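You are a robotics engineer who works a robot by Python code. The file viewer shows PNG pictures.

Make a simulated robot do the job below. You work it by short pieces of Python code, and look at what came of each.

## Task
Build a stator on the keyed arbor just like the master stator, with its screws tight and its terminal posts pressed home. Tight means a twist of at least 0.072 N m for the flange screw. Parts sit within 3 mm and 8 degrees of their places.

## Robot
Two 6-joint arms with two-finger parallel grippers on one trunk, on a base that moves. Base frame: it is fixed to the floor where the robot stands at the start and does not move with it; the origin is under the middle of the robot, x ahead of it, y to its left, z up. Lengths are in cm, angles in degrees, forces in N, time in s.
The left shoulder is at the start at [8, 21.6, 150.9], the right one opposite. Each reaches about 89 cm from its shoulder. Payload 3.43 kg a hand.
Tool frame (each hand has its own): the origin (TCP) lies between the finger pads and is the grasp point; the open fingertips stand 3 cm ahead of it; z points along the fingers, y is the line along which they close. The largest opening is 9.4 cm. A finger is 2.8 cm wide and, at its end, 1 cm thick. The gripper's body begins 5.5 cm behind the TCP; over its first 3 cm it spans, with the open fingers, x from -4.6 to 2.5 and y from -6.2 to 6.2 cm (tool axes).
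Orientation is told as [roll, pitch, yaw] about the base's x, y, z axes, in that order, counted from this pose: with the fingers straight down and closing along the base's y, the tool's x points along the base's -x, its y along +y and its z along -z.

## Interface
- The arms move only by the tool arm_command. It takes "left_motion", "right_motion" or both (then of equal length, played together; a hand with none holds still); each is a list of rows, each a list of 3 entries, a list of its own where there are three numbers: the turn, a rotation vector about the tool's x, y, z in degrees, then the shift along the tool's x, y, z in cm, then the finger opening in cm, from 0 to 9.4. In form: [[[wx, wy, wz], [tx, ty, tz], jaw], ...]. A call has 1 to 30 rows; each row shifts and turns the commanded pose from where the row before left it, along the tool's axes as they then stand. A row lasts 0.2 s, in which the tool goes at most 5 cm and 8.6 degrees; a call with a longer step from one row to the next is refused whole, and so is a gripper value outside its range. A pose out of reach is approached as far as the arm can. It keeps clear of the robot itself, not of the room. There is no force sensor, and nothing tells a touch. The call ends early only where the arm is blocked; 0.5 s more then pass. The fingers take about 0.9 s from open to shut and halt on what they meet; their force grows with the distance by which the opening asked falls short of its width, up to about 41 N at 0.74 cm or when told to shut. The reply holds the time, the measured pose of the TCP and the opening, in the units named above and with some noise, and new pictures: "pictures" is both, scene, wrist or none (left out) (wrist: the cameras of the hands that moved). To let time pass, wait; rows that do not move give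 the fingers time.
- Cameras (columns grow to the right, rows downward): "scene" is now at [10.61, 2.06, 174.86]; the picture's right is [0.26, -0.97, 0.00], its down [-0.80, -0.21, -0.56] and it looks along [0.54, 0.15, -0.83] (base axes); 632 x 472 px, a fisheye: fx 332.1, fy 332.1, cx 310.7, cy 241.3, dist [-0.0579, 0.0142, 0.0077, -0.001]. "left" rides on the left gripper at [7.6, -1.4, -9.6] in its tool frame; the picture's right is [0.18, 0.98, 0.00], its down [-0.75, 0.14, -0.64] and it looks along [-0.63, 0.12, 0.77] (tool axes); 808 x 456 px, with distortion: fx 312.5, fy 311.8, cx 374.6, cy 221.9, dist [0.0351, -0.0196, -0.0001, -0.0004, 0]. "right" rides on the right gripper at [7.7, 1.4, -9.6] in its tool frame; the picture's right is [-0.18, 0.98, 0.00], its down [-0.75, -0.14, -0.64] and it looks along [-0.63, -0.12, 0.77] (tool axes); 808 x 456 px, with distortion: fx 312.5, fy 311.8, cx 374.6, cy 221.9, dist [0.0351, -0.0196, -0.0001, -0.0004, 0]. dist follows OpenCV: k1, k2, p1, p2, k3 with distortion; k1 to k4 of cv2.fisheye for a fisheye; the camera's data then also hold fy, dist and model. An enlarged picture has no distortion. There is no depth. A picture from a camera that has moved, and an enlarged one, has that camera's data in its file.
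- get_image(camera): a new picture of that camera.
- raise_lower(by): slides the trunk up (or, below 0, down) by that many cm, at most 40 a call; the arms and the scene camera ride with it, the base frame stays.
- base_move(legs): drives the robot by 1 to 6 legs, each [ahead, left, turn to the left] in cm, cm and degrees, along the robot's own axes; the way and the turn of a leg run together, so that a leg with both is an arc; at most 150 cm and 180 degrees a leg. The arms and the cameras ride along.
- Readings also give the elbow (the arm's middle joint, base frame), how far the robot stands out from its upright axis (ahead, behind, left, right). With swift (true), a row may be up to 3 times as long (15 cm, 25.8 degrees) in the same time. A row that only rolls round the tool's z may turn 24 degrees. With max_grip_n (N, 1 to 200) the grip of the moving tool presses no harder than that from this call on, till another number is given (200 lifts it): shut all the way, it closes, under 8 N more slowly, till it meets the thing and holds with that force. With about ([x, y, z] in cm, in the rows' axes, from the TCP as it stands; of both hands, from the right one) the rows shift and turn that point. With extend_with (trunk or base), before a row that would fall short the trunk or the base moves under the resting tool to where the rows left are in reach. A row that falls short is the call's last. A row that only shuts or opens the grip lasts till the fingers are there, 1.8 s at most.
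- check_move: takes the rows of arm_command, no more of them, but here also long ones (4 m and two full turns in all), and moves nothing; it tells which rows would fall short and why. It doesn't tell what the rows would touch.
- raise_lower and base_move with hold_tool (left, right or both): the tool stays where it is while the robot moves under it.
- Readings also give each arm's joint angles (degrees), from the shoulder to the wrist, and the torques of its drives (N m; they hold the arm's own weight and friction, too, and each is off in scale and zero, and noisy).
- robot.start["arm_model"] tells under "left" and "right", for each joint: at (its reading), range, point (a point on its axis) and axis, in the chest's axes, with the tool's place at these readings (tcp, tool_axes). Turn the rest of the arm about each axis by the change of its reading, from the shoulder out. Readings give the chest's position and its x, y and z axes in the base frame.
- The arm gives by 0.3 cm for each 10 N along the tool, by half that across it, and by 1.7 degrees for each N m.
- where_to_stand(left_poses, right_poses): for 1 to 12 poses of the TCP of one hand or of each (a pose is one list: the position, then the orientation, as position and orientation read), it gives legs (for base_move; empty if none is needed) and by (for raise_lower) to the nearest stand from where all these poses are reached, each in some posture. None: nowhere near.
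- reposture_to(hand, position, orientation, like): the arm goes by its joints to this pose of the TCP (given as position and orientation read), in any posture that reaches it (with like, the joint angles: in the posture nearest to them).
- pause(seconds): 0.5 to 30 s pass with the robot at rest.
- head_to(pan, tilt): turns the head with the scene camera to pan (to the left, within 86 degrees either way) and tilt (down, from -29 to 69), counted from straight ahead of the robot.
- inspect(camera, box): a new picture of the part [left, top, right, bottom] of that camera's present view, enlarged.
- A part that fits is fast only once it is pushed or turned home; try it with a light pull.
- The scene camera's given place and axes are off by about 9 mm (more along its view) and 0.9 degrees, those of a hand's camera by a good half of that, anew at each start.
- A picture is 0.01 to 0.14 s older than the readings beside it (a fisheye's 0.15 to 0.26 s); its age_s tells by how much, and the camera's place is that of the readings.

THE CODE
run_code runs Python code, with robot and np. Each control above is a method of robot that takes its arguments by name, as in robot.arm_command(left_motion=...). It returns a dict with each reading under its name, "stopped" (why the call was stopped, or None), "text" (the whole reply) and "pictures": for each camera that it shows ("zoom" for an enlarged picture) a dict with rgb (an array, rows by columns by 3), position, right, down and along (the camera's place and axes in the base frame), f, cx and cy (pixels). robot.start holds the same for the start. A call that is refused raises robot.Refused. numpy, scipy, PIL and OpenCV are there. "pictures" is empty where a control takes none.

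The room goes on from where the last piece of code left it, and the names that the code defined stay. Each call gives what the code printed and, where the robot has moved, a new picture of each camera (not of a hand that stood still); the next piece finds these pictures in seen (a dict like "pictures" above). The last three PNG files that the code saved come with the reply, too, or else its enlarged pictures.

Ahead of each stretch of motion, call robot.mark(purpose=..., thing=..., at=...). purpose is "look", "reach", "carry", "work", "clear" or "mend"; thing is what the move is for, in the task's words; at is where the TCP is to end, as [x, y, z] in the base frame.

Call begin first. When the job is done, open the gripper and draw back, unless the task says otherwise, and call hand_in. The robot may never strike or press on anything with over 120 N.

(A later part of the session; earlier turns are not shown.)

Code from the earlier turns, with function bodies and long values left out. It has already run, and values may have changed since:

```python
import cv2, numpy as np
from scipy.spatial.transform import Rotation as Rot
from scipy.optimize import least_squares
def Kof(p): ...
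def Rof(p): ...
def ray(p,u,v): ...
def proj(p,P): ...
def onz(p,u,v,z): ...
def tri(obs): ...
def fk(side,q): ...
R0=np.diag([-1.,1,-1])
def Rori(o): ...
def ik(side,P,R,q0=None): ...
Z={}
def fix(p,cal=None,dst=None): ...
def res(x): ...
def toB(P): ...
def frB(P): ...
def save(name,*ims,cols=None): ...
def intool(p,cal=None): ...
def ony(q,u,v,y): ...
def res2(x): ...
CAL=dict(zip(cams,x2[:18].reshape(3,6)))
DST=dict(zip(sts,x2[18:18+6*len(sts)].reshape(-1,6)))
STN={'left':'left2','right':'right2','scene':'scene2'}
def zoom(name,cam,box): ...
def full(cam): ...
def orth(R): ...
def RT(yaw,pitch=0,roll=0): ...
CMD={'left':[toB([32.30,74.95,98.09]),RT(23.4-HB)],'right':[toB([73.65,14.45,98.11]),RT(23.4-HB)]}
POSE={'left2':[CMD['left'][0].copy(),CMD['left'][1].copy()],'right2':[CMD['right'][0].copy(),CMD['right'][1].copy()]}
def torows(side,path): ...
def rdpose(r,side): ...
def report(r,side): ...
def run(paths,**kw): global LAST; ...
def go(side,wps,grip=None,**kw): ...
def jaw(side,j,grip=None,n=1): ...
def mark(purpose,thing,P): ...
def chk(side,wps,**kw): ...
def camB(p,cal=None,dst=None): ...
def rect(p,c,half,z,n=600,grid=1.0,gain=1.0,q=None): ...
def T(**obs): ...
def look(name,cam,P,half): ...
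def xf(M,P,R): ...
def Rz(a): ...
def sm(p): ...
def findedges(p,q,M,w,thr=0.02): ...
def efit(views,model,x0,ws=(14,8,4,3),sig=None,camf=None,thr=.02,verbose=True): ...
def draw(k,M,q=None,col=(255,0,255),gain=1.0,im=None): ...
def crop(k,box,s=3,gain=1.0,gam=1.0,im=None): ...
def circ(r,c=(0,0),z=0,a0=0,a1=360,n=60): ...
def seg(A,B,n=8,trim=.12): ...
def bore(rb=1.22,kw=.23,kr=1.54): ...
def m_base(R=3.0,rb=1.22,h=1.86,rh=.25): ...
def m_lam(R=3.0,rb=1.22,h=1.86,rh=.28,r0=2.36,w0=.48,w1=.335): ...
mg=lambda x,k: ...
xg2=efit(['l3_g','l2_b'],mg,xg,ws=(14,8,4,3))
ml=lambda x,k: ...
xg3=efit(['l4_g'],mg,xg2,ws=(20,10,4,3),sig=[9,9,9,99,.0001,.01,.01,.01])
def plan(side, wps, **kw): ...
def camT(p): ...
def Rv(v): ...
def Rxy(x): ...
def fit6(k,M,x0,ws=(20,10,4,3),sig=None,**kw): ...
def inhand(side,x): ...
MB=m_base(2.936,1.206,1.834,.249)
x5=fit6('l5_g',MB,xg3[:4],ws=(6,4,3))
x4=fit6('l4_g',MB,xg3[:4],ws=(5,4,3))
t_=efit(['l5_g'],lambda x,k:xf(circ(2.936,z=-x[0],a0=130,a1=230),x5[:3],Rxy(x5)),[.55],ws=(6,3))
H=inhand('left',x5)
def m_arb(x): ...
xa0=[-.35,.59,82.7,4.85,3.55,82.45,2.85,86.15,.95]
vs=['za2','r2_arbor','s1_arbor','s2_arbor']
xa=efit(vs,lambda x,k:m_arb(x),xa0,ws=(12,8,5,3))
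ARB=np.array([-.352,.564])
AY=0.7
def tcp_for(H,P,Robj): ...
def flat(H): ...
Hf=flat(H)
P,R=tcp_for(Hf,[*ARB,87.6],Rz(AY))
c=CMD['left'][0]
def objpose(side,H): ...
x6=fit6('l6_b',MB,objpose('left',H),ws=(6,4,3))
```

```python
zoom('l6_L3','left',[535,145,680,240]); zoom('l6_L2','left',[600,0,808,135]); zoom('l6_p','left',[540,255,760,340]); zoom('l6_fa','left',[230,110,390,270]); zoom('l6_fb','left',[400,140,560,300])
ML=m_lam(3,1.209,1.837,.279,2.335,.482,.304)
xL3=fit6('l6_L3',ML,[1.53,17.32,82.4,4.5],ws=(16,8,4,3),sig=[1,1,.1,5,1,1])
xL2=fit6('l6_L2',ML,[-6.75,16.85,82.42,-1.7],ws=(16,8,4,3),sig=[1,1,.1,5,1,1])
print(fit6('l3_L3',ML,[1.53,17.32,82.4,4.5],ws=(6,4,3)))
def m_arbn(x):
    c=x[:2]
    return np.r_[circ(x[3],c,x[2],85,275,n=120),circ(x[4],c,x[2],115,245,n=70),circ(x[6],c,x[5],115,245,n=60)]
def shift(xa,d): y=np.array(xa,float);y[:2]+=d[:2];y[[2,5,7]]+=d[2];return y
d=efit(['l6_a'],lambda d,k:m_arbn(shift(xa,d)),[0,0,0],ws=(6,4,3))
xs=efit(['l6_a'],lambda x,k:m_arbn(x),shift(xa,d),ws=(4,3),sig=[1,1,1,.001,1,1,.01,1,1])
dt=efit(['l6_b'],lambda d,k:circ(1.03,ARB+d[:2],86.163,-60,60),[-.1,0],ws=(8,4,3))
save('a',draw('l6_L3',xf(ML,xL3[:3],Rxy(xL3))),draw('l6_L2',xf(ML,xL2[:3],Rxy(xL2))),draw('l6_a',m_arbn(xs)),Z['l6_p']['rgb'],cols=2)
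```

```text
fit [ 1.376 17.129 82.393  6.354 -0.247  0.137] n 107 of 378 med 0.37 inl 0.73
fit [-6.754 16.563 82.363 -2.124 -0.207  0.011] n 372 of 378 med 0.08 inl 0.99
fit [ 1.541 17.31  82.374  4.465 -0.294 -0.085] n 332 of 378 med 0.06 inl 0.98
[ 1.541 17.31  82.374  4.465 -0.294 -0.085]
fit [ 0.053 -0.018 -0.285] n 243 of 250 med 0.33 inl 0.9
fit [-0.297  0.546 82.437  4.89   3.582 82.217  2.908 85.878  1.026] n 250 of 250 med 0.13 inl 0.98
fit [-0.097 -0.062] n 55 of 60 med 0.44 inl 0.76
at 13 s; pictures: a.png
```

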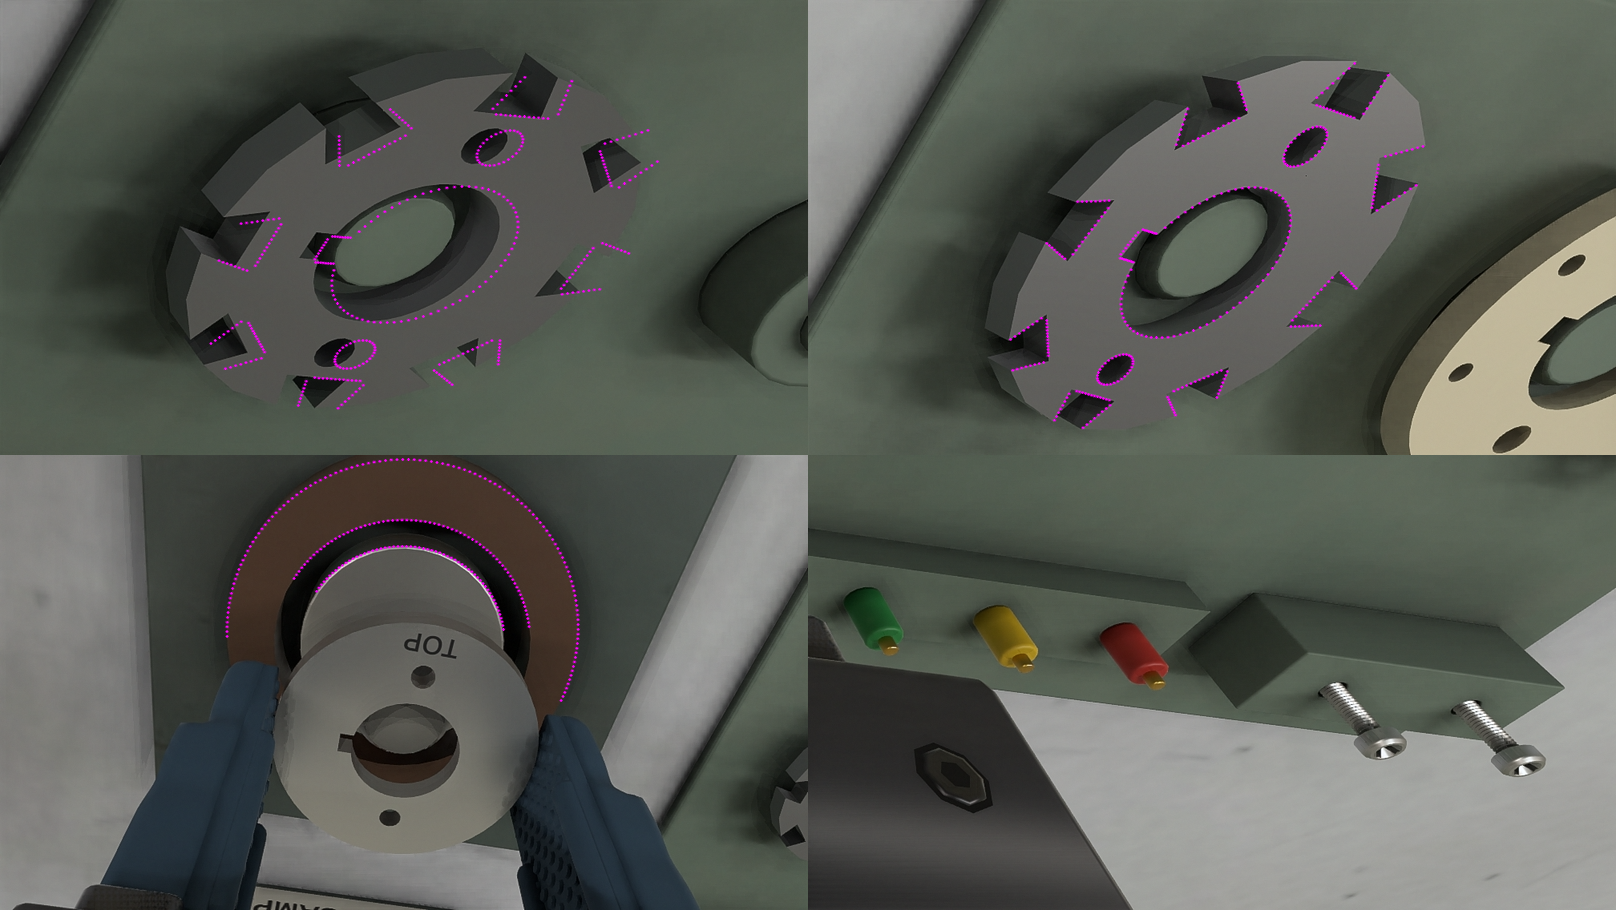

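```python
def grab(k,M,x0,rng=.6,yaw=(0,),**kw):
    "coarse search over xy offsets by edge strength, then fit"
    p=Z[k];q=camB(p);im=sm(p);gx=cv2.Sobel(im,cv2.CV_32F,1,0);gy=cv2.Sobel(im,cv2.CV_32F,0,1);H_,W_=im.shape[:2]
    best=(-1,None);x0=np.r_[x0,np.zeros(6-len(x0))]
    for da in yaw:
        x=x0.copy();x[3]+=da;Mw=xf(M,x[:3],Rxy(x));uv=proj(q,Mw[:,:3]);t=proj(q,Mw[:,:3]+.01*Mw[:,3:])-uv;t/=np.linalg.norm(t,axis=1)[:,None]
        Jx=(proj(q,Mw[:,:3]+[.1,0,0])-uv)*10;Jy=(proj(q,Mw[:,:3]+[0,.1,0])-uv)*10
        st=max(1.5/np.linalg.norm(Jx,axis=1).mean(),rng/40);g=np.arange(-rng,rng+1e-6,st);A,B=np.meshgrid(g,g,indexing='ij')
        U=np.round(uv[None]+A.reshape(-1,1,1)*Jx[None]+B.reshape(-1,1,1)*Jy[None]).astype(int);ok=(U[...,0]>=0)&(U[...,0]<W_)&(U[...,1]>=0)&(U[...,1]<H_)
        U[...,0]=U[...,0].clip(0,W_-1);U[...,1]=U[...,1].clip(0,H_-1)
        G=np.linalg.norm(-gx[U[...,1],U[...,0]]*t[None,:,1:]+gy[U[...,1],U[...,0]]*t[None,:,:1],axis=2)
        sc=(np.minimum(G,.35)*ok).sum(1);i=sc.argmax()
        if sc[i]>best[0]: x[0]+=A.ravel()[i];x[1]+=B.ravel()[i];best=(sc[i],x)
    return best[1]
xL3=fit6('l6_L3',ML,grab('l6_L3',ML,[1.53,17.32,82.4,4.5]),ws=(6,4,3))
# edge observations, frozen
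OBS=[]  # (view, object, model, found uv, normals)
def addobs(k,obj,M,x,w=3):
    ok,uv,nn=findedges(Z[k],camB(Z[k]),xf(M,x[:3],Rxy(x)),w); q=camB(Z[k]); r=((proj(q,xf(M,x[:3],Rxy(x))[:,:3])-uv)*nn).sum(1); ok&=abs(r)<.7
    OBS.append((k,obj,M[ok],uv[ok],nn[ok]))
addobs('l6_L3','L3',ML,xL3); addobs('l6_L2','L2',ML,xL2); addobs('l3_L3','L3',ML,fit6('l3_L3',ML,[1.53,17.32,82.4,4.5],ws=(6,4,3)))
addobs('l3_g','g',MB,fit6('l3_g',MB,xg2[:4],ws=(5,3))); addobs('l4_g','g',MB,x4); addobs('l2_b','g',MB,fit6('l2_b',MB,xg2[:4],ws=(5,3),sig=[1,1,1,5,.5,.5]))
addobs('l1_b','g',MB,fit6('l1_b',MB,grab('l1_b',MB,xg2[:4]),ws=(5,3)))
xL1=fit6('l2_a',ML,grab('l2_a',ML,[-7.15,34,82.38,-3.5]),ws=(6,4,3)); addobs('l2_a','L1',ML,xL1)
addobs('l1_a','L1',ML,fit6('l1_a',ML,grab('l1_a',ML,xL1[:4]),ws=(6,4,3)))
addobs('zp3','L2',ML,fit6('zp3',ML,grab('zp3',ML,[-6.75,16.85,82.42,-2]),ws=(4,3,2)))
addobs('l6_b','held',MB,x6)
save('a',crop('l6_fa',(200,0,600,300),2,1.5),crop('l6_fb',(200,0,600,300),2,1.5))
```

```text
fit [ 1.41  16.869 82.375  4.685 -0.199 -0.011] n 363 of 378 med 0.09 inl 0.98
fit [ 1.541 17.31  82.374  4.465 -0.294 -0.085] n 332 of 378 med 0.06 inl 0.98
fit [ 1.442 25.71  82.296 -7.543 -0.321  0.034] n 296 of 304 med 0.08 inl 1.0
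fit [ 1.175 26.063 82.6   -7.542 -0.255 -0.099] n 130 of 304 med 0.07 inl 1.0
fit [ 1.198 25.941 82.679 -7.497 -0.382 -0.025] n 293 of 304 med 0.08 inl 0.96
fit [-7.24  34.28  82.537 -3.498 -0.359 -0.08 ] n 376 of 378 med 0.07 inl 0.98
fit [-7.23  34.183 82.624 -3.5   -0.368 -0.038] n 376 of 378 med 0.08 inl 0.98
fit [-6.909 17.206 82.778 -2.371 -0.239  0.126] n 373 of 378 med 0.12 inl 0.98
at 13 s; pictures: a.png
```

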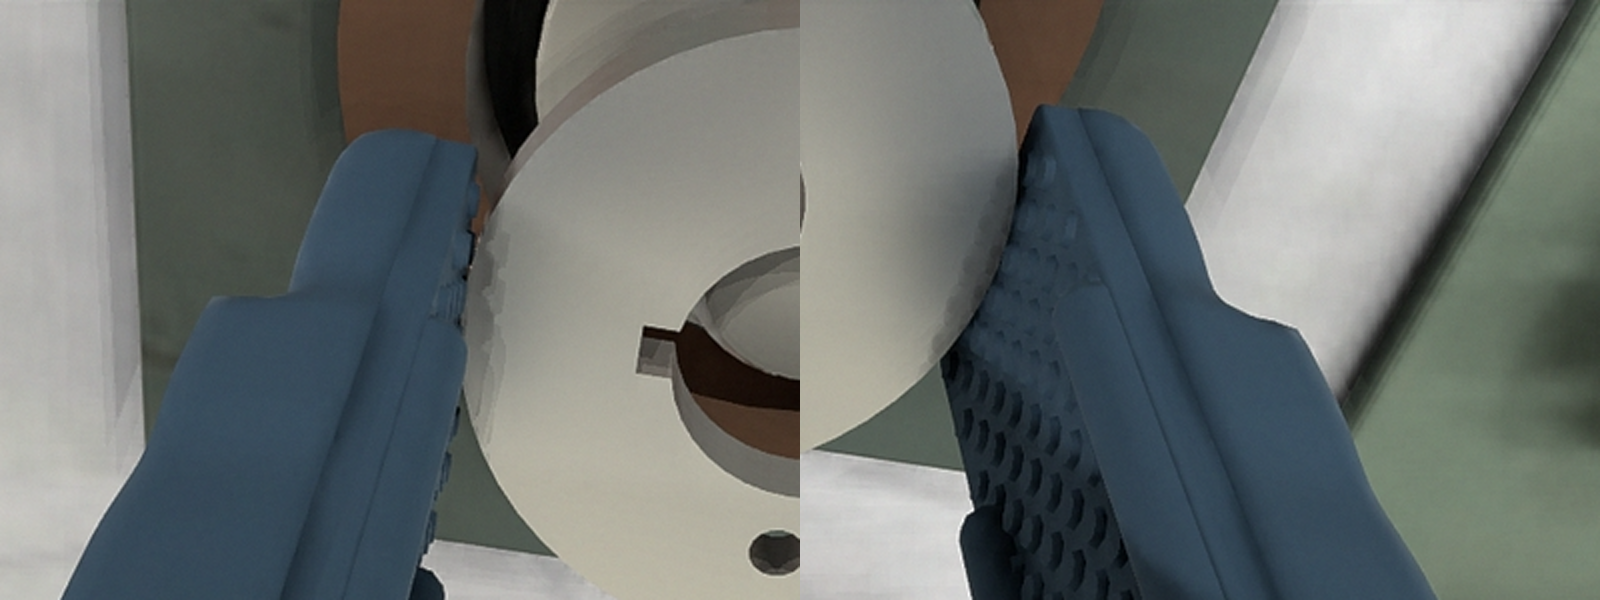

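```python
FL=[('lf1',(509,53),1,-4.7),('lf1',(509,199),-1,-4.7),('lf2',(278,42),1,4.7),('lf2',(220,166),-1,4.7),('l6_fa',(438.5,73),1,-2.94),('l6_fb',(321,53),1,2.94)]
objs={'L3':[1.5,17.1,82.3,4.5],'L2':[-6.75,16.6,82.3,-2.1],'g':[1.4,25.7,82.2,-7.5],'L1':[-7.2,34.1,82.3,-3.5]}; on=list(objs)
stl=sorted({Z[o[0]]['st'] for o in OBS})
def unpack(x): return x[:6],x[6],x[7:9],x[9:15],dict(zip(on,x[15:15+4*len(on)].reshape(-1,4))),dict(zip(stl,x[15+4*len(on):].reshape(-1,6)))
def rba(x):
    cal,sc,fg,xh,ob,ds=unpack(x);o=[]
    for k,n,M,uv,nn in OBS:
        if n=='held':
            q=intool(Z[k],cal);W=xf(M*sc,xh[:3],R0@Rxy(xh))
        else:
            q=camB(Z[k],cal,ds[Z[k]['st']]);W=xf(M*sc,ob[n][:3],Rz(ob[n][3]))
        o.append(((proj(q,W[:,:3])-uv)*nn).sum(1)/.6)
    for k,uv,sx,y in FL: o.append((proj(intool(Z[k],cal),[sx*fg[0],y+np.sign(y)*fg[1],3.0])[0]-uv)/1.5)
    o.append([xh[1]/.015,(fg[1]-.04)/.05]);o.append(cal/[.6,.6,.6,.5,.5,.5])
    for s_,d in ds.items(): o.append(d/([.06,.06,.06,.1,.1,.1] if s_ in POSE else [.15,.15,.15,.1,.1,.1]))
    return np.concatenate(o)
s=least_squares(rba,np.r_[CAL['left'],1,1.35,0,[.115,.028,2.48,0,0,0],np.ravel([objs[n] for n in on]),np.zeros(6*len(stl))])
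cal,sc,fg,xh,ob,ds=unpack(s.x); print('cal',cal,'was',CAL['left'],'scale',sc,'fg',fg,'held',xh); print(ob); print(ds); print(s.fun[-6*len(stl)-20:-6*len(stl)])
cov=np.linalg.inv(s.jac.T@s.jac); print(np.sqrt(np.diag(cov))[:15])
```

```text
cal [-0.359  0.21  -0.705  0.021  0.017 -0.121] was [-0.24   0.162 -0.519  0.01  -0.277 -0.225] scale 1.0145212704880373 fg [1.353 0.059] held [ 0.084 -0.001  2.488  0.105  0.014 -0.085]
{'L3': array([ 1.533, 17.133, 82.28 ,  4.627]), 'L2': array([-6.751, 16.831, 82.266, -2.184]), 'g': array([ 1.413, 25.655, 82.236, -7.399]), 'L1': array([-7.155, 34.005, 82.252, -3.404])}
{'left0': array([-0.061,  0.051, -0.051, -0.025, -0.041,  0.038]), 'left1': array([-0.039,  0.044,  0.077,  0.112,  0.013,  0.   ]), 'left2': array([-0.013,  0.019,  0.052,  0.041, -0.004, -0.018]), 'left3': array([-0.051, -0.059,  0.039, -0.003,  0.025,  0.047]), 'left4': array([ 0.048, -0.052, -0.024, -0.027,  0.069,  0.033]), 'left6': array([ 0.032,  0.077, -0.072, -0.081, -0.057, -0.159])}
[-0.198  0.524 -0.362 -0.011  0.72  -0.65   0.245  0.051  0.392  0.566 -0.853 -0.61  -0.056  0.383 -0.598  0.35  -1.174  0.043  0.034 -0.242]
[0.018 0.023 0.099 0.045 0.061 0.063 0.001 0.015 0.027 0.051 0.012 0.087 0.09  0.079 0.08 ]
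at 13 s; pictures: none, as the robot has not moved
```

```python
CAL['left']=cal.copy(); SC=sc; MB=MB*np.r_[[sc]*3,1,1,1]; ML=ML*np.r_[[sc]*3,1,1,1]; OBJ={k:v.copy() for k,v in ob.items()}
for k in list(DST):
    if k.startswith('left'): DST.pop(k)
x6=fit6('l6_b',MB,objpose('left',H),ws=(6,4,3)); H=inhand('left',x6); print(H)
d=efit(['l6_a'],lambda d,k:m_arbn(shift(xa,d)),[0,0,-.3],ws=(6,4,3))
xs=efit(['l6_a'],lambda x,k:m_arbn(x),shift(xa,d),ws=(4,3),sig=[1,1,1,.001,1,1,.01,1,1])
for zt in (85.9,86.0,86.16): efit(['l6_b'],lambda d,k:circ(1.03,d[:2],zt,-60,60),[-.4,.55],ws=(8,4,3))
a=rect(Z['l6_b'],(-.35,.56),2,85.9,600,grid=.5,gain=1.8); save('a',a,rect(Z['l6_a'],(-.35,.56),8,81.1,600,gain=1.5))
```

```text
fit [-0.314  0.537 87.59   0.841  0.026 -0.111] n 289 of 304 med 0.1 inl 0.98
(array([ 0.082, -0.   ,  2.49 ]), array([[-1.   ,  0.002,  0.002],
       [ 0.002,  1.   , -0.   ],
       [-0.002, -0.   , -1.   ]]))
fit [-0.031 -0.047 -0.101] n 246 of 250 med 0.33 inl 0.91
fit [-0.381  0.517 82.622  4.89   3.583 82.395  2.908 86.061  1.026] n 249 of 250 med 0.13 inl 0.98
fit [-0.267  0.541] n 54 of 60 med 0.59 inl 0.72
fit [-0.326  0.509] n 53 of 60 med 0.52 inl 0.75
fit [-0.422  0.477] n 54 of 60 med 0.45 inl 0.74
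at 13 s; pictures: a.png
```

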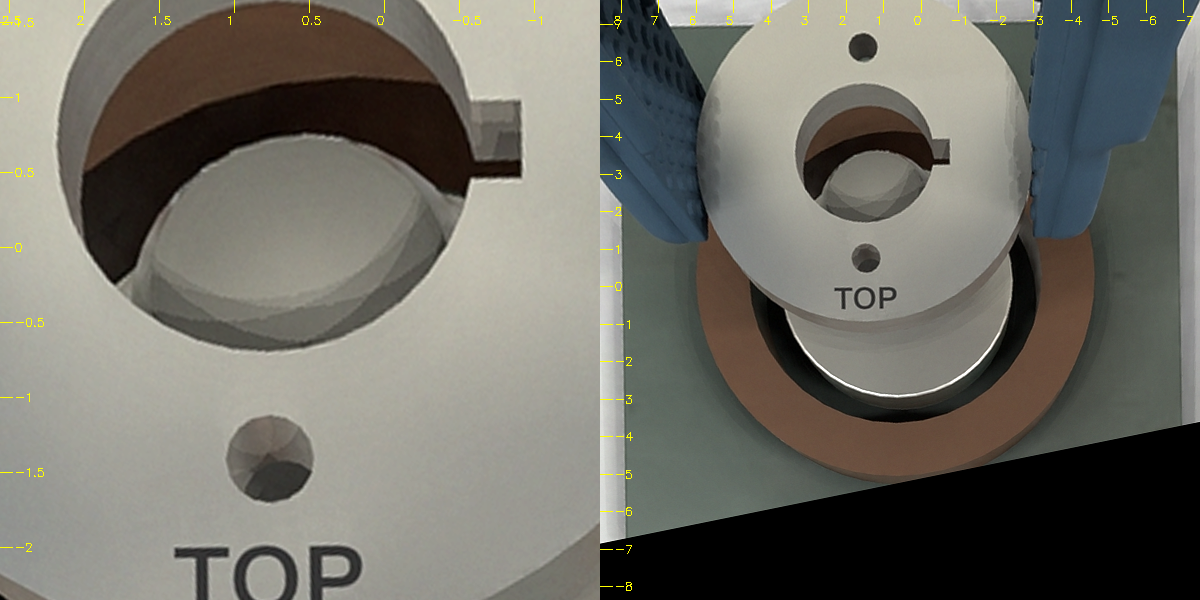

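```python
ARB=np.array([-.38,.515]); AY=0.5
Hf=flat(H); P,R=tcp_for(Hf,[*ARB,86.85],Rz(AY)); 
go('left',[(P,R),(P-[0,0,1.45],R)],v=.6,blend=.3)
look('l7_b','left',(*ARB,85),5.5)
x7=fit6('l7_b',MB,objpose('left',H),ws=(6,4,3)); print(inhand('left',x7))
d=efit(['l7_b'],lambda d,k:m_arbn(shift(xs,d))[:120],[0,0,0],ws=(6,4,3))
```

```text
left left7 t 14.6 cmd [-0.3   0.52 87.89] err [ 0.18  0.08 -0.02] [ 0.1 -0.2  0.2] w 5.88 q [-20.7, 0.8, 0.0, 95.3, -0.1, -95.9, 21.6] tq [-1.5, 7.34, -0.33, 5.91, 0.92, -0.01, 0.04] chest 144.83  
fit [-0.382  0.514 85.397  0.482 -0.024 -0.213] n 267 of 304 med 0.12 inl 0.93
(array([ 0.084, -0.002,  2.493]), array([[-1.   ,  0.001,  0.004],
       [ 0.001,  1.   ,  0.   ],
       [-0.004,  0.   , -1.   ]]))
fit [-0.009  0.022  0.011] n 78 of 120 med 0.13 inl 0.94
at 15 s; pictures: scene, left, 089_zoom.png
```

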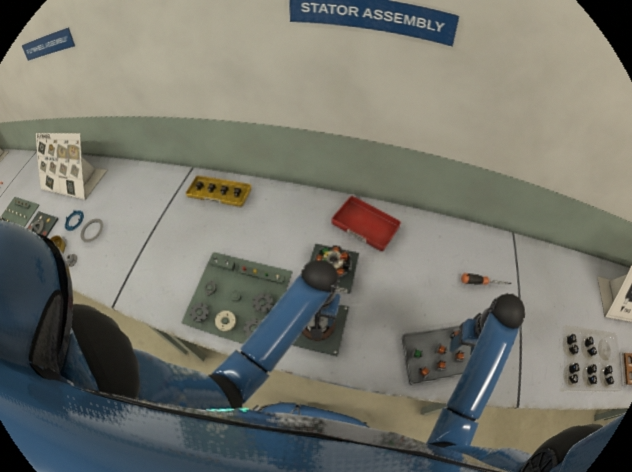

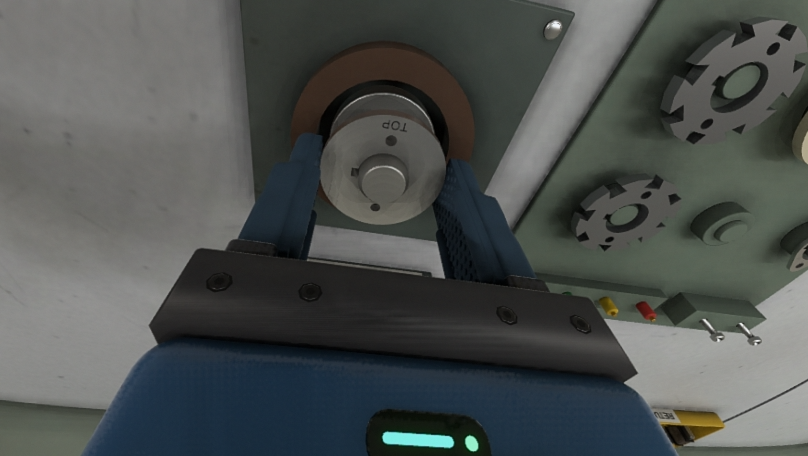

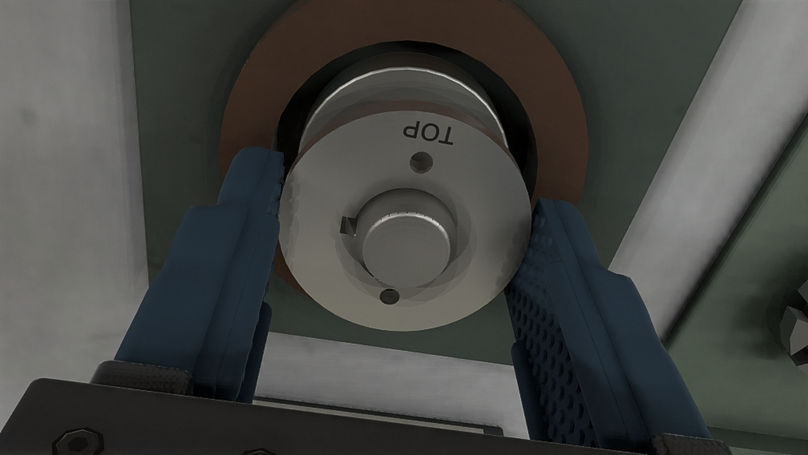

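```python
ARB=np.array([-.385,.565])
P,R=tcp_for(Hf,[*ARB,85.0],Rz(AY)); P2=P.copy(); P2[2]=85.76
go('left',[(P,R),(P2,R)],v=.8,blend=.2)
look('l8_b','left',(*ARB,83),5.5)
x8=fit6('l8_b',MB,objpose('left',H),ws=(6,4,3)); print(inhand('left',x8))
d=efit(['l8_b'],lambda d,k:m_arbn(shift(xs,d))[:120],[0,0,0],ws=(6,4,3))
```

```text
left left8 t 15.8 cmd [-0.3   0.57 85.76] err [ 0.08 -0.01  0.03] [-0.1 -0.3  0.3] w 5.88 q [-20.6, 0.8, 0.0, 91.6, 0.0, -92.2, 21.4] tq [-0.42, 6.85, -0.06, 6.38, 0.68, -0.35, 0.05] chest 144.83  
fit [-0.39   0.564 83.277  0.541 -0.092 -0.281] n 226 of 304 med 0.16 inl 0.87
(array([ 0.088, -0.001,  2.483]), array([[-1.   ,  0.002,  0.005],
       [ 0.002,  1.   ,  0.002],
       [-0.005,  0.002, -1.   ]]))
fit [ 0.017  0.065 -0.114] n 99 of 120 med 0.1 inl 0.96
at 16 s; pictures: scene, left, 092_zoom.png
```

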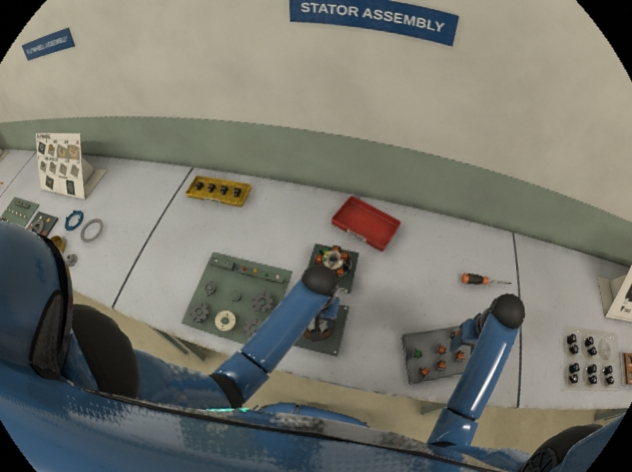

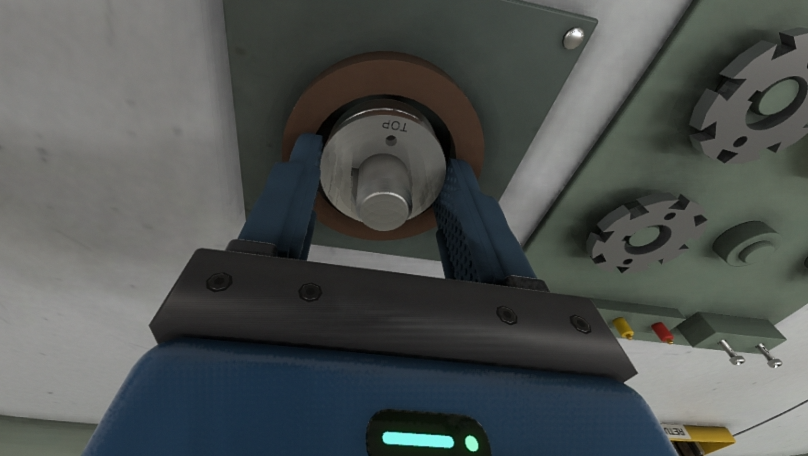

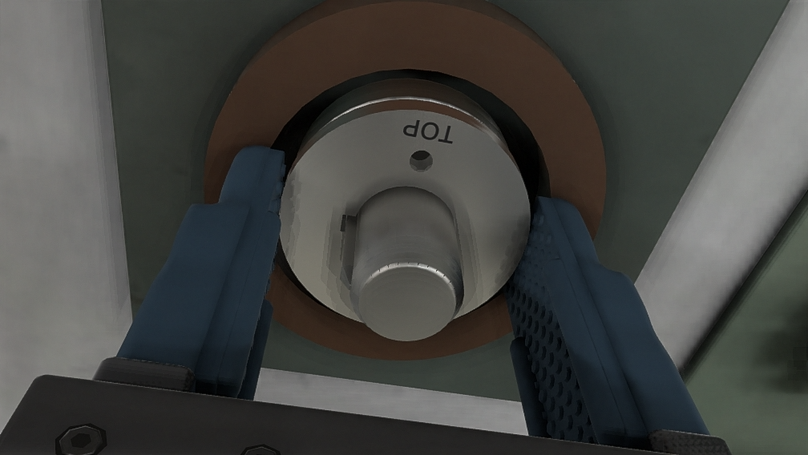

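```python
mark('clear','grey base plate',CMD['left'][0]+[0,0,4.5])
jaw('left',6.9)
look('l9_b','left',(*ARB,83),5.5)
x9=fit6('l9_b',MB,grab('l9_b',MB,[*ARB,82.98,.5],rng=.2),ws=(4,3),sig=[1,1,1,5,1,1])
d=efit(['l9_b'],lambda d,k:m_arbn(shift(xs,d))[:120],[0,0,0],ws=(6,4,3))
save('a',draw('l9_b',xf(MB,x9[:3],Rxy(x9))))
```

```text
left left9 t 16.5 cmd [-0.3   0.57 85.76] err [-0.04  0.04  0.08] [ 0.  -0.3  0.3] w 6.88 q [-20.6, 0.7, 0.0, 91.7, 0.0, -92.2, 21.5] tq [0.05, 8.32, -0.58, 6.48, 0.14, -0.1, -0.03] chest 144.86  
fit [-0.218  0.614 82.862  0.483 -0.055  0.204] n 219 of 304 med 0.18 inl 0.91
fit [0.057 0.007 0.159] n 68 of 120 med 0.39 inl 0.74
at 17 s; pictures: scene, left, a.png
```

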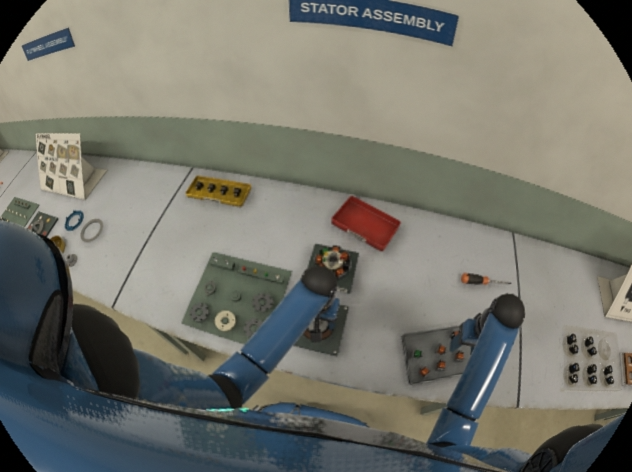

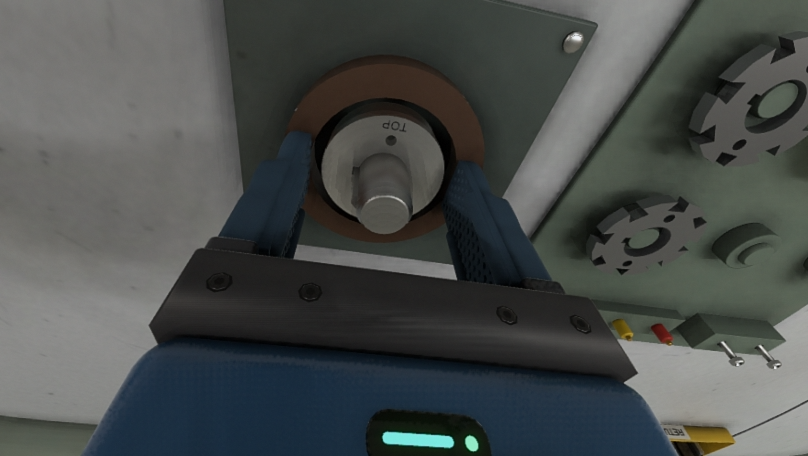

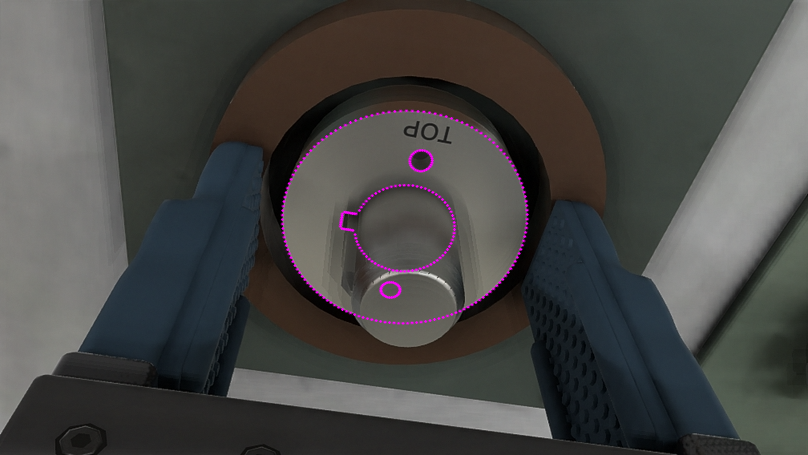

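```python
xr=efit(['l9_b'],lambda x,k:np.r_[circ(x[3],x[:2],x[2],120,240,n=90),circ(x[3],x[:2],x[2],-30,30,n=40),circ(x[4],x[:2],x[2],120,240,n=70)],[x9[0],x9[1],82.5,4.9,3.59],ws=(8,4,3),sig=[.002,.05,1,1,1])
def fetch(name,obj,ztcp,op=6.9,zc=90.0,grip=20):
    c=CMD['left'][0]; P=np.r_[obj[:2],ztcp]
    mark('reach',name,P)
    go('left',[((c[0],c[1],zc),),((P[0],P[1],zc-1),obj[3],op),(P,obj[3])],blend=3)
fetch('lamination 1',OBJ['L3'],84.65)
look('l10','left',OBJ['L3'][:3],3.8)
x=fit6('l10',ML,grab('l10',ML,OBJ['L3'],rng=.3),ws=(4,3)); print(inhand('left',x))
```

```text
fit [-0.218  0.638 82.498  4.898  3.586] n 193 of 200 med 0.14 inl 0.98
left left10 t 18.5 cmd [ 1.53 17.13 84.65] err [ 0.03  0.01 -0.18] [ 0.1  0.3 -0.1] w 6.88 q [6.1, 0.5, 0.0, 89.6, -0.1, -90.4, -1.3] tq [0.05, 7.46, 0.1, 5.91, -0.04, 0.0, 0.02] chest 144.86  
fit [ 1.638 17.184 82.442  4.697 -0.186 -0.223] n 367 of 378 med 0.06 inl 0.99
(array([-0.109,  0.042,  2.208]), array([[-1.   ,  0.001,  0.004],
       [ 0.001,  1.   ,  0.004],
       [-0.004,  0.004, -1.   ]]))
at 18 s; pictures: scene, left, 098_zoom.png
```

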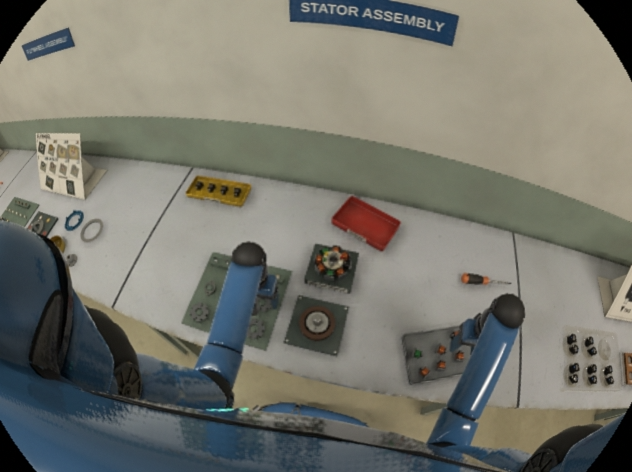

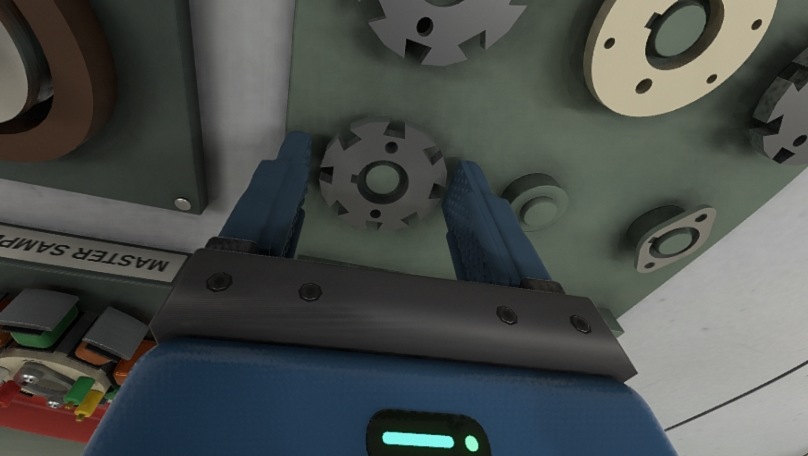

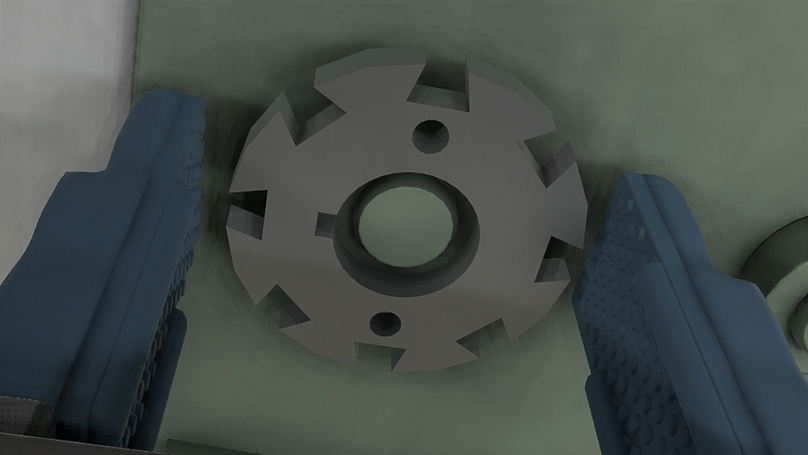

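```python
ARB=np.array([-.30,.59]); ZB=82.90
def held(name,M,x0,side='left',half=3.8,rng=.25):
    look(name,side,x0[:3],half); x=fit6(name,M,grab(name,M,x0,rng=rng),ws=(4,3)); H=inhand(side,x); print('in hand',H[0],np.degrees(Rot.from_matrix(R0@H[1]).as_rotvec())); return H
def m_ring(x): return np.r_[circ(4.898,x[:2],x[2],85,275,n=120),circ(3.586,x[:2],x[2],115,245,n=70)]
def ringfit(name,x0=None):
    x0=np.r_[ARB,82.54] if x0 is None else x0
    M=m_ring([0,0,0]); g=grab(name,M,np.r_[x0,0],rng=.3); return efit([name],lambda x,k:m_ring(x),g[:3],ws=(4,3))
def toarbor(name,H,th,M,zc=90.6):
    P,R=tcp_for(flat(H),[*ARB,86.05+.5+th],Rz(AY)); c=CMD['left'][0]
    mark('carry',name+' onto the keyed arbor',P-[0,0,2.5])
    go('left',[((c[0],c[1],zc),),((P[0],P[1]+1,zc),R),(P,R)],blend=3)
    n=STN['left']; look(n+'a','left',(*ARB,84),6.0); xr=ringfit(n+'a')
    return xr,held(n+'b',M,objpose('left',H),rng=.1)
jaw('left',0,grip=20)
H=held('l11',ML,x)
xr,H=toarbor('lamination 1',H,.74,ML)
```

```text
left left11 t 19.6 cmd [ 1.53 17.13 84.65] err [ 0.04  0.02 -0.07] [ 0.2  0.2 -0.1] w 5.9 q [6.1, 0.5, 0.0, 89.8, -0.2, -90.5, -1.2] tq [-0.72, 7.63, -0.25, 5.97, -0.04, 0.03, 0.06] chest 144.86  
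fit [ 1.638 17.144 82.361  4.7   -0.226 -0.232] n 365 of 378 med 0.07 inl 0.99
in hand [-0.106  0.002  2.289] [-0.245 -0.213  0.073]
left left12 t 21.6 cmd [-0.41  0.59 89.58] err [ 0.02  0.08 -0.06] [-0.1 -0.   0.2] w 5.9 q [-20.6, 0.5, 0.0, 98.5, 0.1, -99.0, 21.5] tq [0.65, 8.41, -0.16, 6.69, 0.1, 0.07, 0.01] chest 144.86  
fit [-0.229  0.614 82.657] n 188 of 190 med 0.12 inl 0.97
fit [-0.296  0.59  87.287  0.494 -0.209 -0.253] n 335 of 378 med 0.09 inl 0.95
in hand [-0.109  0.002  2.293] [-0.211 -0.252  0.068]
at 22 s; pictures: scene, left, 101_zoom.png, 103_zoom.png, 104_zoom.png
```

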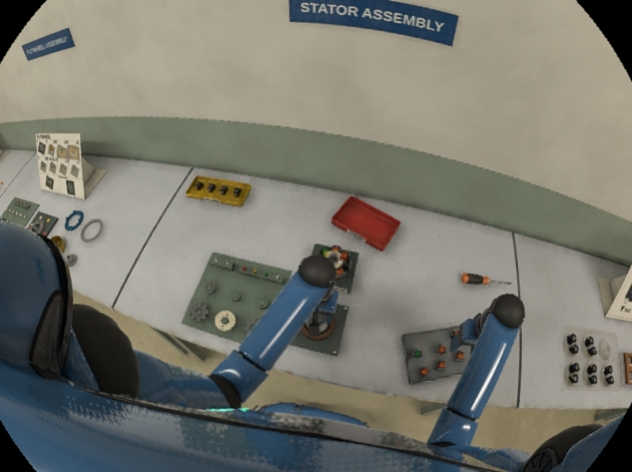

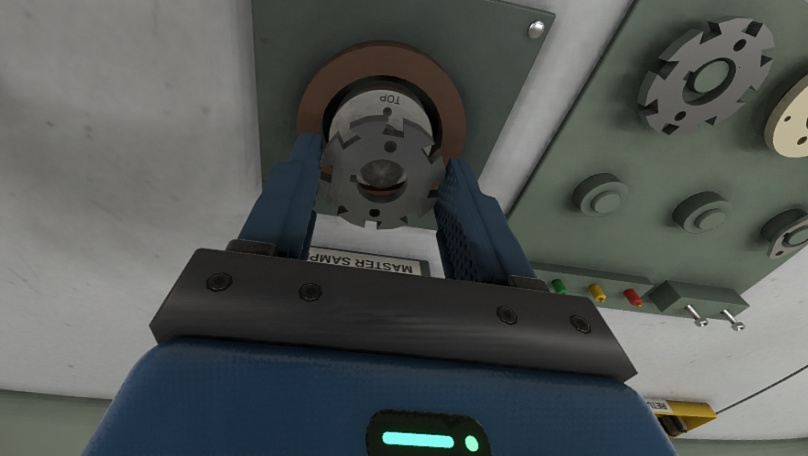

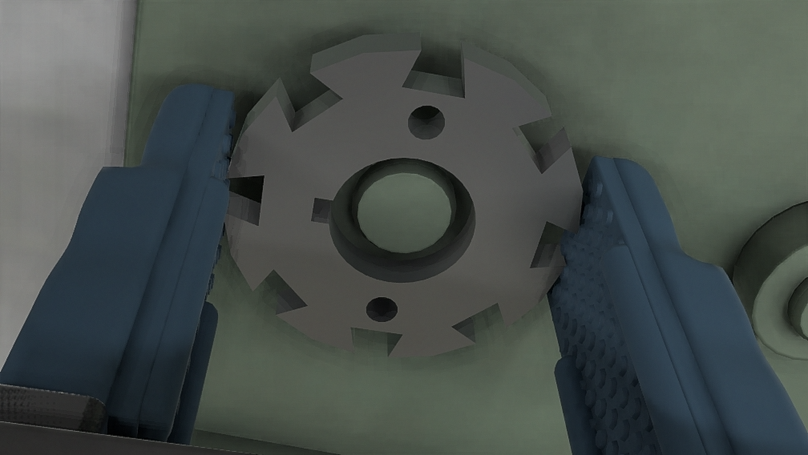

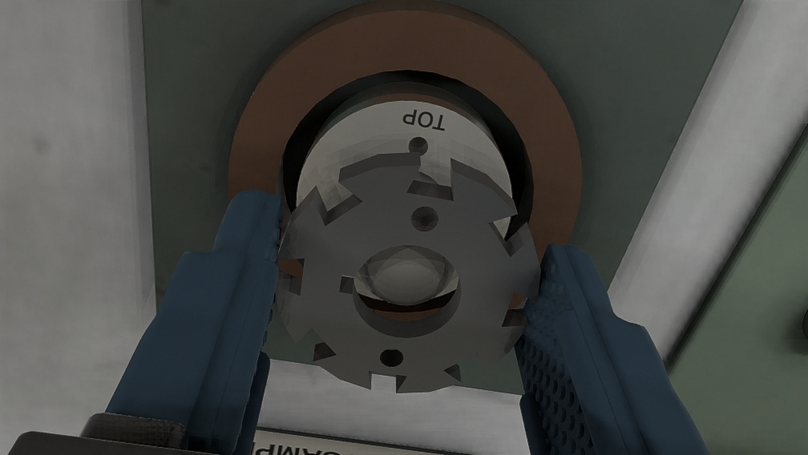

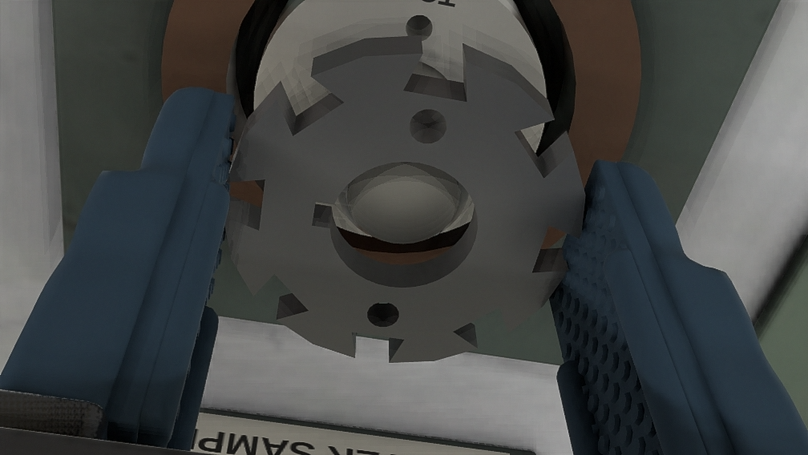

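```python
def lower(name,H,th,M,c,zseat,gap=.08,op=6.9,yaw=None):
    yaw=AY if yaw is None else yaw
    P,R=tcp_for(flat(H),[*c,86.05+.25+th],Rz(yaw)); P2,_=tcp_for(flat(H),[*c,zseat+gap+th],Rz(yaw))
    go('left',[(P,R),(P2,R)],v=.8,blend=.1)
    H2=held(STN['left']+'b',M,objpose('left',H),rng=.1)
    ok=np.linalg.norm(H2[0]-H[0])<.08 and Rot.from_matrix(H2[1].T@H[1]).magnitude()<.03
    if not ok: print('SLIPPED');return None
    mark('clear',name,P2+[0,0,4]); jaw('left',op)
    n=STN['left']; look(n+'a','left',(*ARB,zseat),5.5); xr=ringfit(n+'a')
    x=fit6(n+'a',M,grab(n+'a',M,[*xr[:2],zseat+th-.1,yaw],rng=.15),ws=(4,3),sig=[1,1,1,5,1,1]); print('over ring',x[:3]-xr)
    return x
x=lower('lamination 1',H,.74,ML,(-.245,.605),83.0)
```

```text
left left13 t 23.4 cmd [-0.35  0.6  86.11] err [-0.   -0.02 -0.08] [ 0.  -0.1  0.2] w 5.9 q [-20.7, 0.6, 0.0, 92.4, 0.0, -92.9, 21.5] tq [-0.77, 8.27, -0.61, 6.29, 0.62, 0.04, 0.1] chest 144.83  
fit [-0.245  0.606 83.82   0.525 -0.161 -0.268] n 260 of 378 med 0.11 inl 0.93
in hand [-0.109  0.003  2.293] [-0.163 -0.266  0.093]
left left14 t 24.3 cmd [-0.35  0.6  86.11] err [-0.02 -0.06 -0.12] [0.  0.  0.2] w 6.84 q [-20.7, 0.7, 0.0, 92.2, 0.0, -92.9, 21.6] tq [-0.75, 8.24, -0.44, 6.22, 0.03, 0.01, 0.12] chest 144.83  
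fit [-0.217  0.661 82.57 ] n 170 of 190 med 0.15 inl 0.95
fit [-0.211  0.657 83.542  0.543 -0.003 -0.104] n 274 of 378 med 0.15 inl 0.86
over ring [ 0.006 -0.004  0.972]
at 24 s; pictures: scene, left, 107_zoom.png, 109_zoom.png
```

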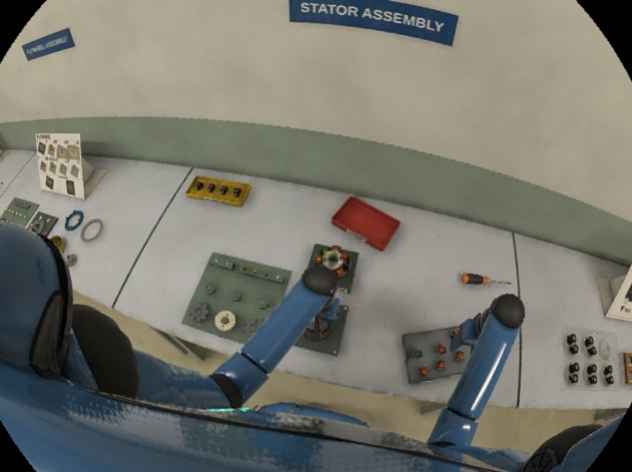

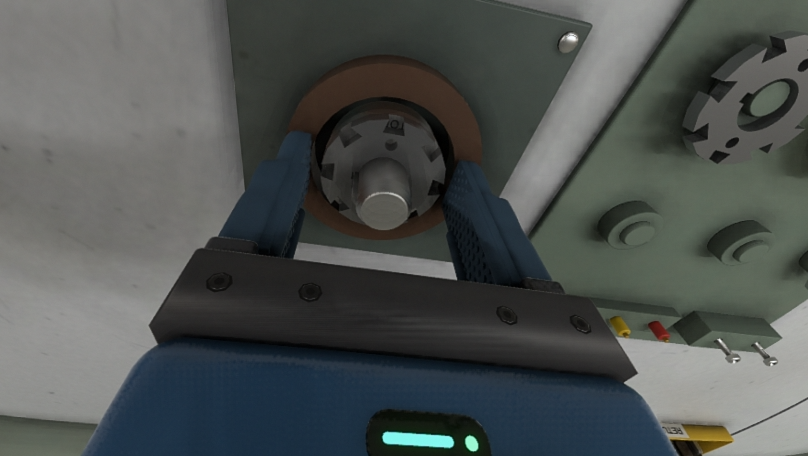

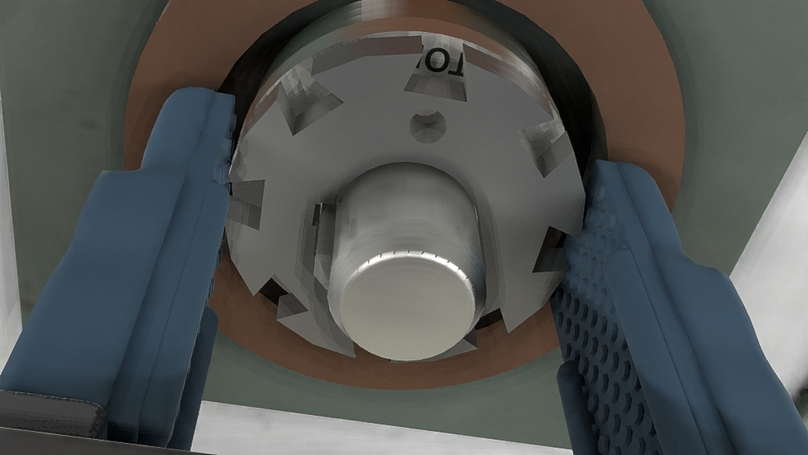

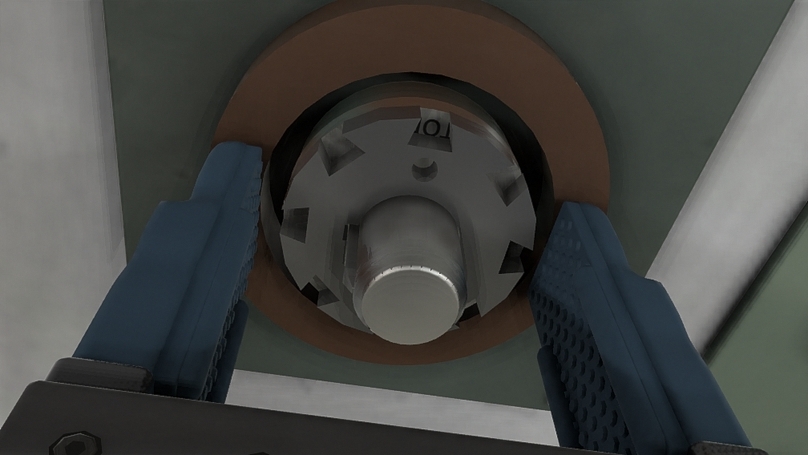

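```python
def m_teeth(z,ks,R=2.975):
    w1=.308;a=np.degrees(np.arcsin(w1/R));o=[]
    for k in ks:
        pts=[R*np.array([np.cos(np.radians(t)),np.sin(np.radians(t)),0])+[0,0,z] for t in(45*k+a,45*k+22.5,45*k+45-a)]
        o+=[seg(pts[0],pts[1],14),seg(pts[1],pts[2],14)]
    return np.concatenate(o)
for k,x0,ks in [('l11',[1.638,17.144,82.361,4.7],(3,4)),('l6_L3',[1.45,17,82.3,4.6],(4,5,6)),('l6_L2',[-6.75,16.8,82.27,-2.2],(5,6)),('l2_a',OBJ['L1'],(1,2,3))]:
    xx=fit6(k,ML,grab(k,ML,x0,rng=.4),ws=(4,3))
    t=efit([k],lambda x,_:xf(np.r_[m_teeth(0,ks,x[1]),m_teeth(-x[0],ks,x[1])],xx[:3],Rxy(xx)),[.68,2.975],ws=(8,4,3))
save('a',draw(k,xf(np.r_[m_teeth(0,ks,t[1]),m_teeth(-t[0],ks,t[1])],xx[:3],Rxy(xx))))
```

```text
fit [ 1.638 17.144 82.361  4.7   -0.227 -0.232] n 365 of 378 med 0.06 inl 0.99
fit [0.698 3.004] n 102 of 112 med 0.13 inl 0.99
fit [ 1.431 17.107 82.369  4.795  0.085  0.059] n 363 of 378 med 0.09 inl 0.98
fit [0.702 3.005] n 168 of 168 med 0.12 inl 0.99
fit [-6.851 16.784 82.361 -2.015  0.084  0.083] n 372 of 378 med 0.08 inl 0.99
fit [0.702 3.006] n 112 of 112 med 0.11 inl 1.0
fit [-7.134 33.966 82.21  -3.388 -0.072 -0.017] n 377 of 378 med 0.08 inl 0.98
fit [0.703 3.004] n 166 of 168 med 0.13 inl 0.97
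at 24 s; pictures: a.png
```

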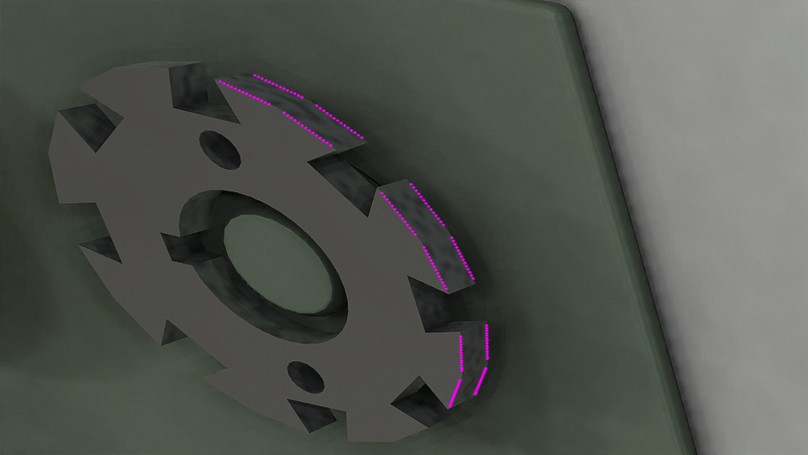

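```python
ARB=np.array([-.25,.63])
o=np.array([-6.78,16.8,82.32,-2.1])
fetch('lamination 2',o,84.72)
jaw('left',0,grip=20)
H=held(STN['left']+'b',ML,o)
xr,H=toarbor('lamination 2',H,.70,ML)
```

```text
left left15 t 26.5 cmd [-6.78 16.8  84.72] err [ 0.01 -0.15 -0.17] [-0.1  0.1 -0.1] w 6.84 q [6.8, -12.8, 0.0, 103.1, 0.0, -90.4, -8.7] tq [-0.39, 3.49, -0.48, 6.63, 0.0, -0.07, 0.11] chest 144.83  
left left16 t 27.7 cmd [-6.78 16.8  84.72] err [-0.07 -0.12 -0.02] [ 0.2  0.1 -0. ] w 5.88 q [6.8, -12.9, 0.0, 103.2, -0.3, -90.3, -8.6] tq [-1.08, 3.51, -0.38, 6.32, 0.84, -0.07, 0.16] chest 144.95  
fit [-6.805 16.8   82.384 -2.144  0.124 -0.048] n 183 of 378 med 0.39 inl 0.72
in hand [ 0.025 -0.001  2.336] [ 0.126 -0.044 -0.044]
left left17 t 29.8 cmd [-0.22  0.63 89.59] err [ 0.03  0.04 -0.11] [-0.1 -0.  -0. ] w 5.88 q [-20.5, 0.8, 0.0, 98.2, 0.0, -98.8, 21.4] tq [0.52, 8.02, -0.3, 6.71, 0.14, -0.03, 0.06] chest 144.95  
fit [-0.251  0.64  82.682] n 187 of 190 med 0.12 inl 0.97
fit [-0.249  0.63  87.252  0.099 -0.229 -0.075] n 181 of 378 med 0.38 inl 0.72
in hand [ 0.025 -0.001  2.334] [-0.229 -0.074 -0.445]
at 30 s; pictures: scene, left, 113_zoom.png, 115_zoom.png, 116_zoom.png
```

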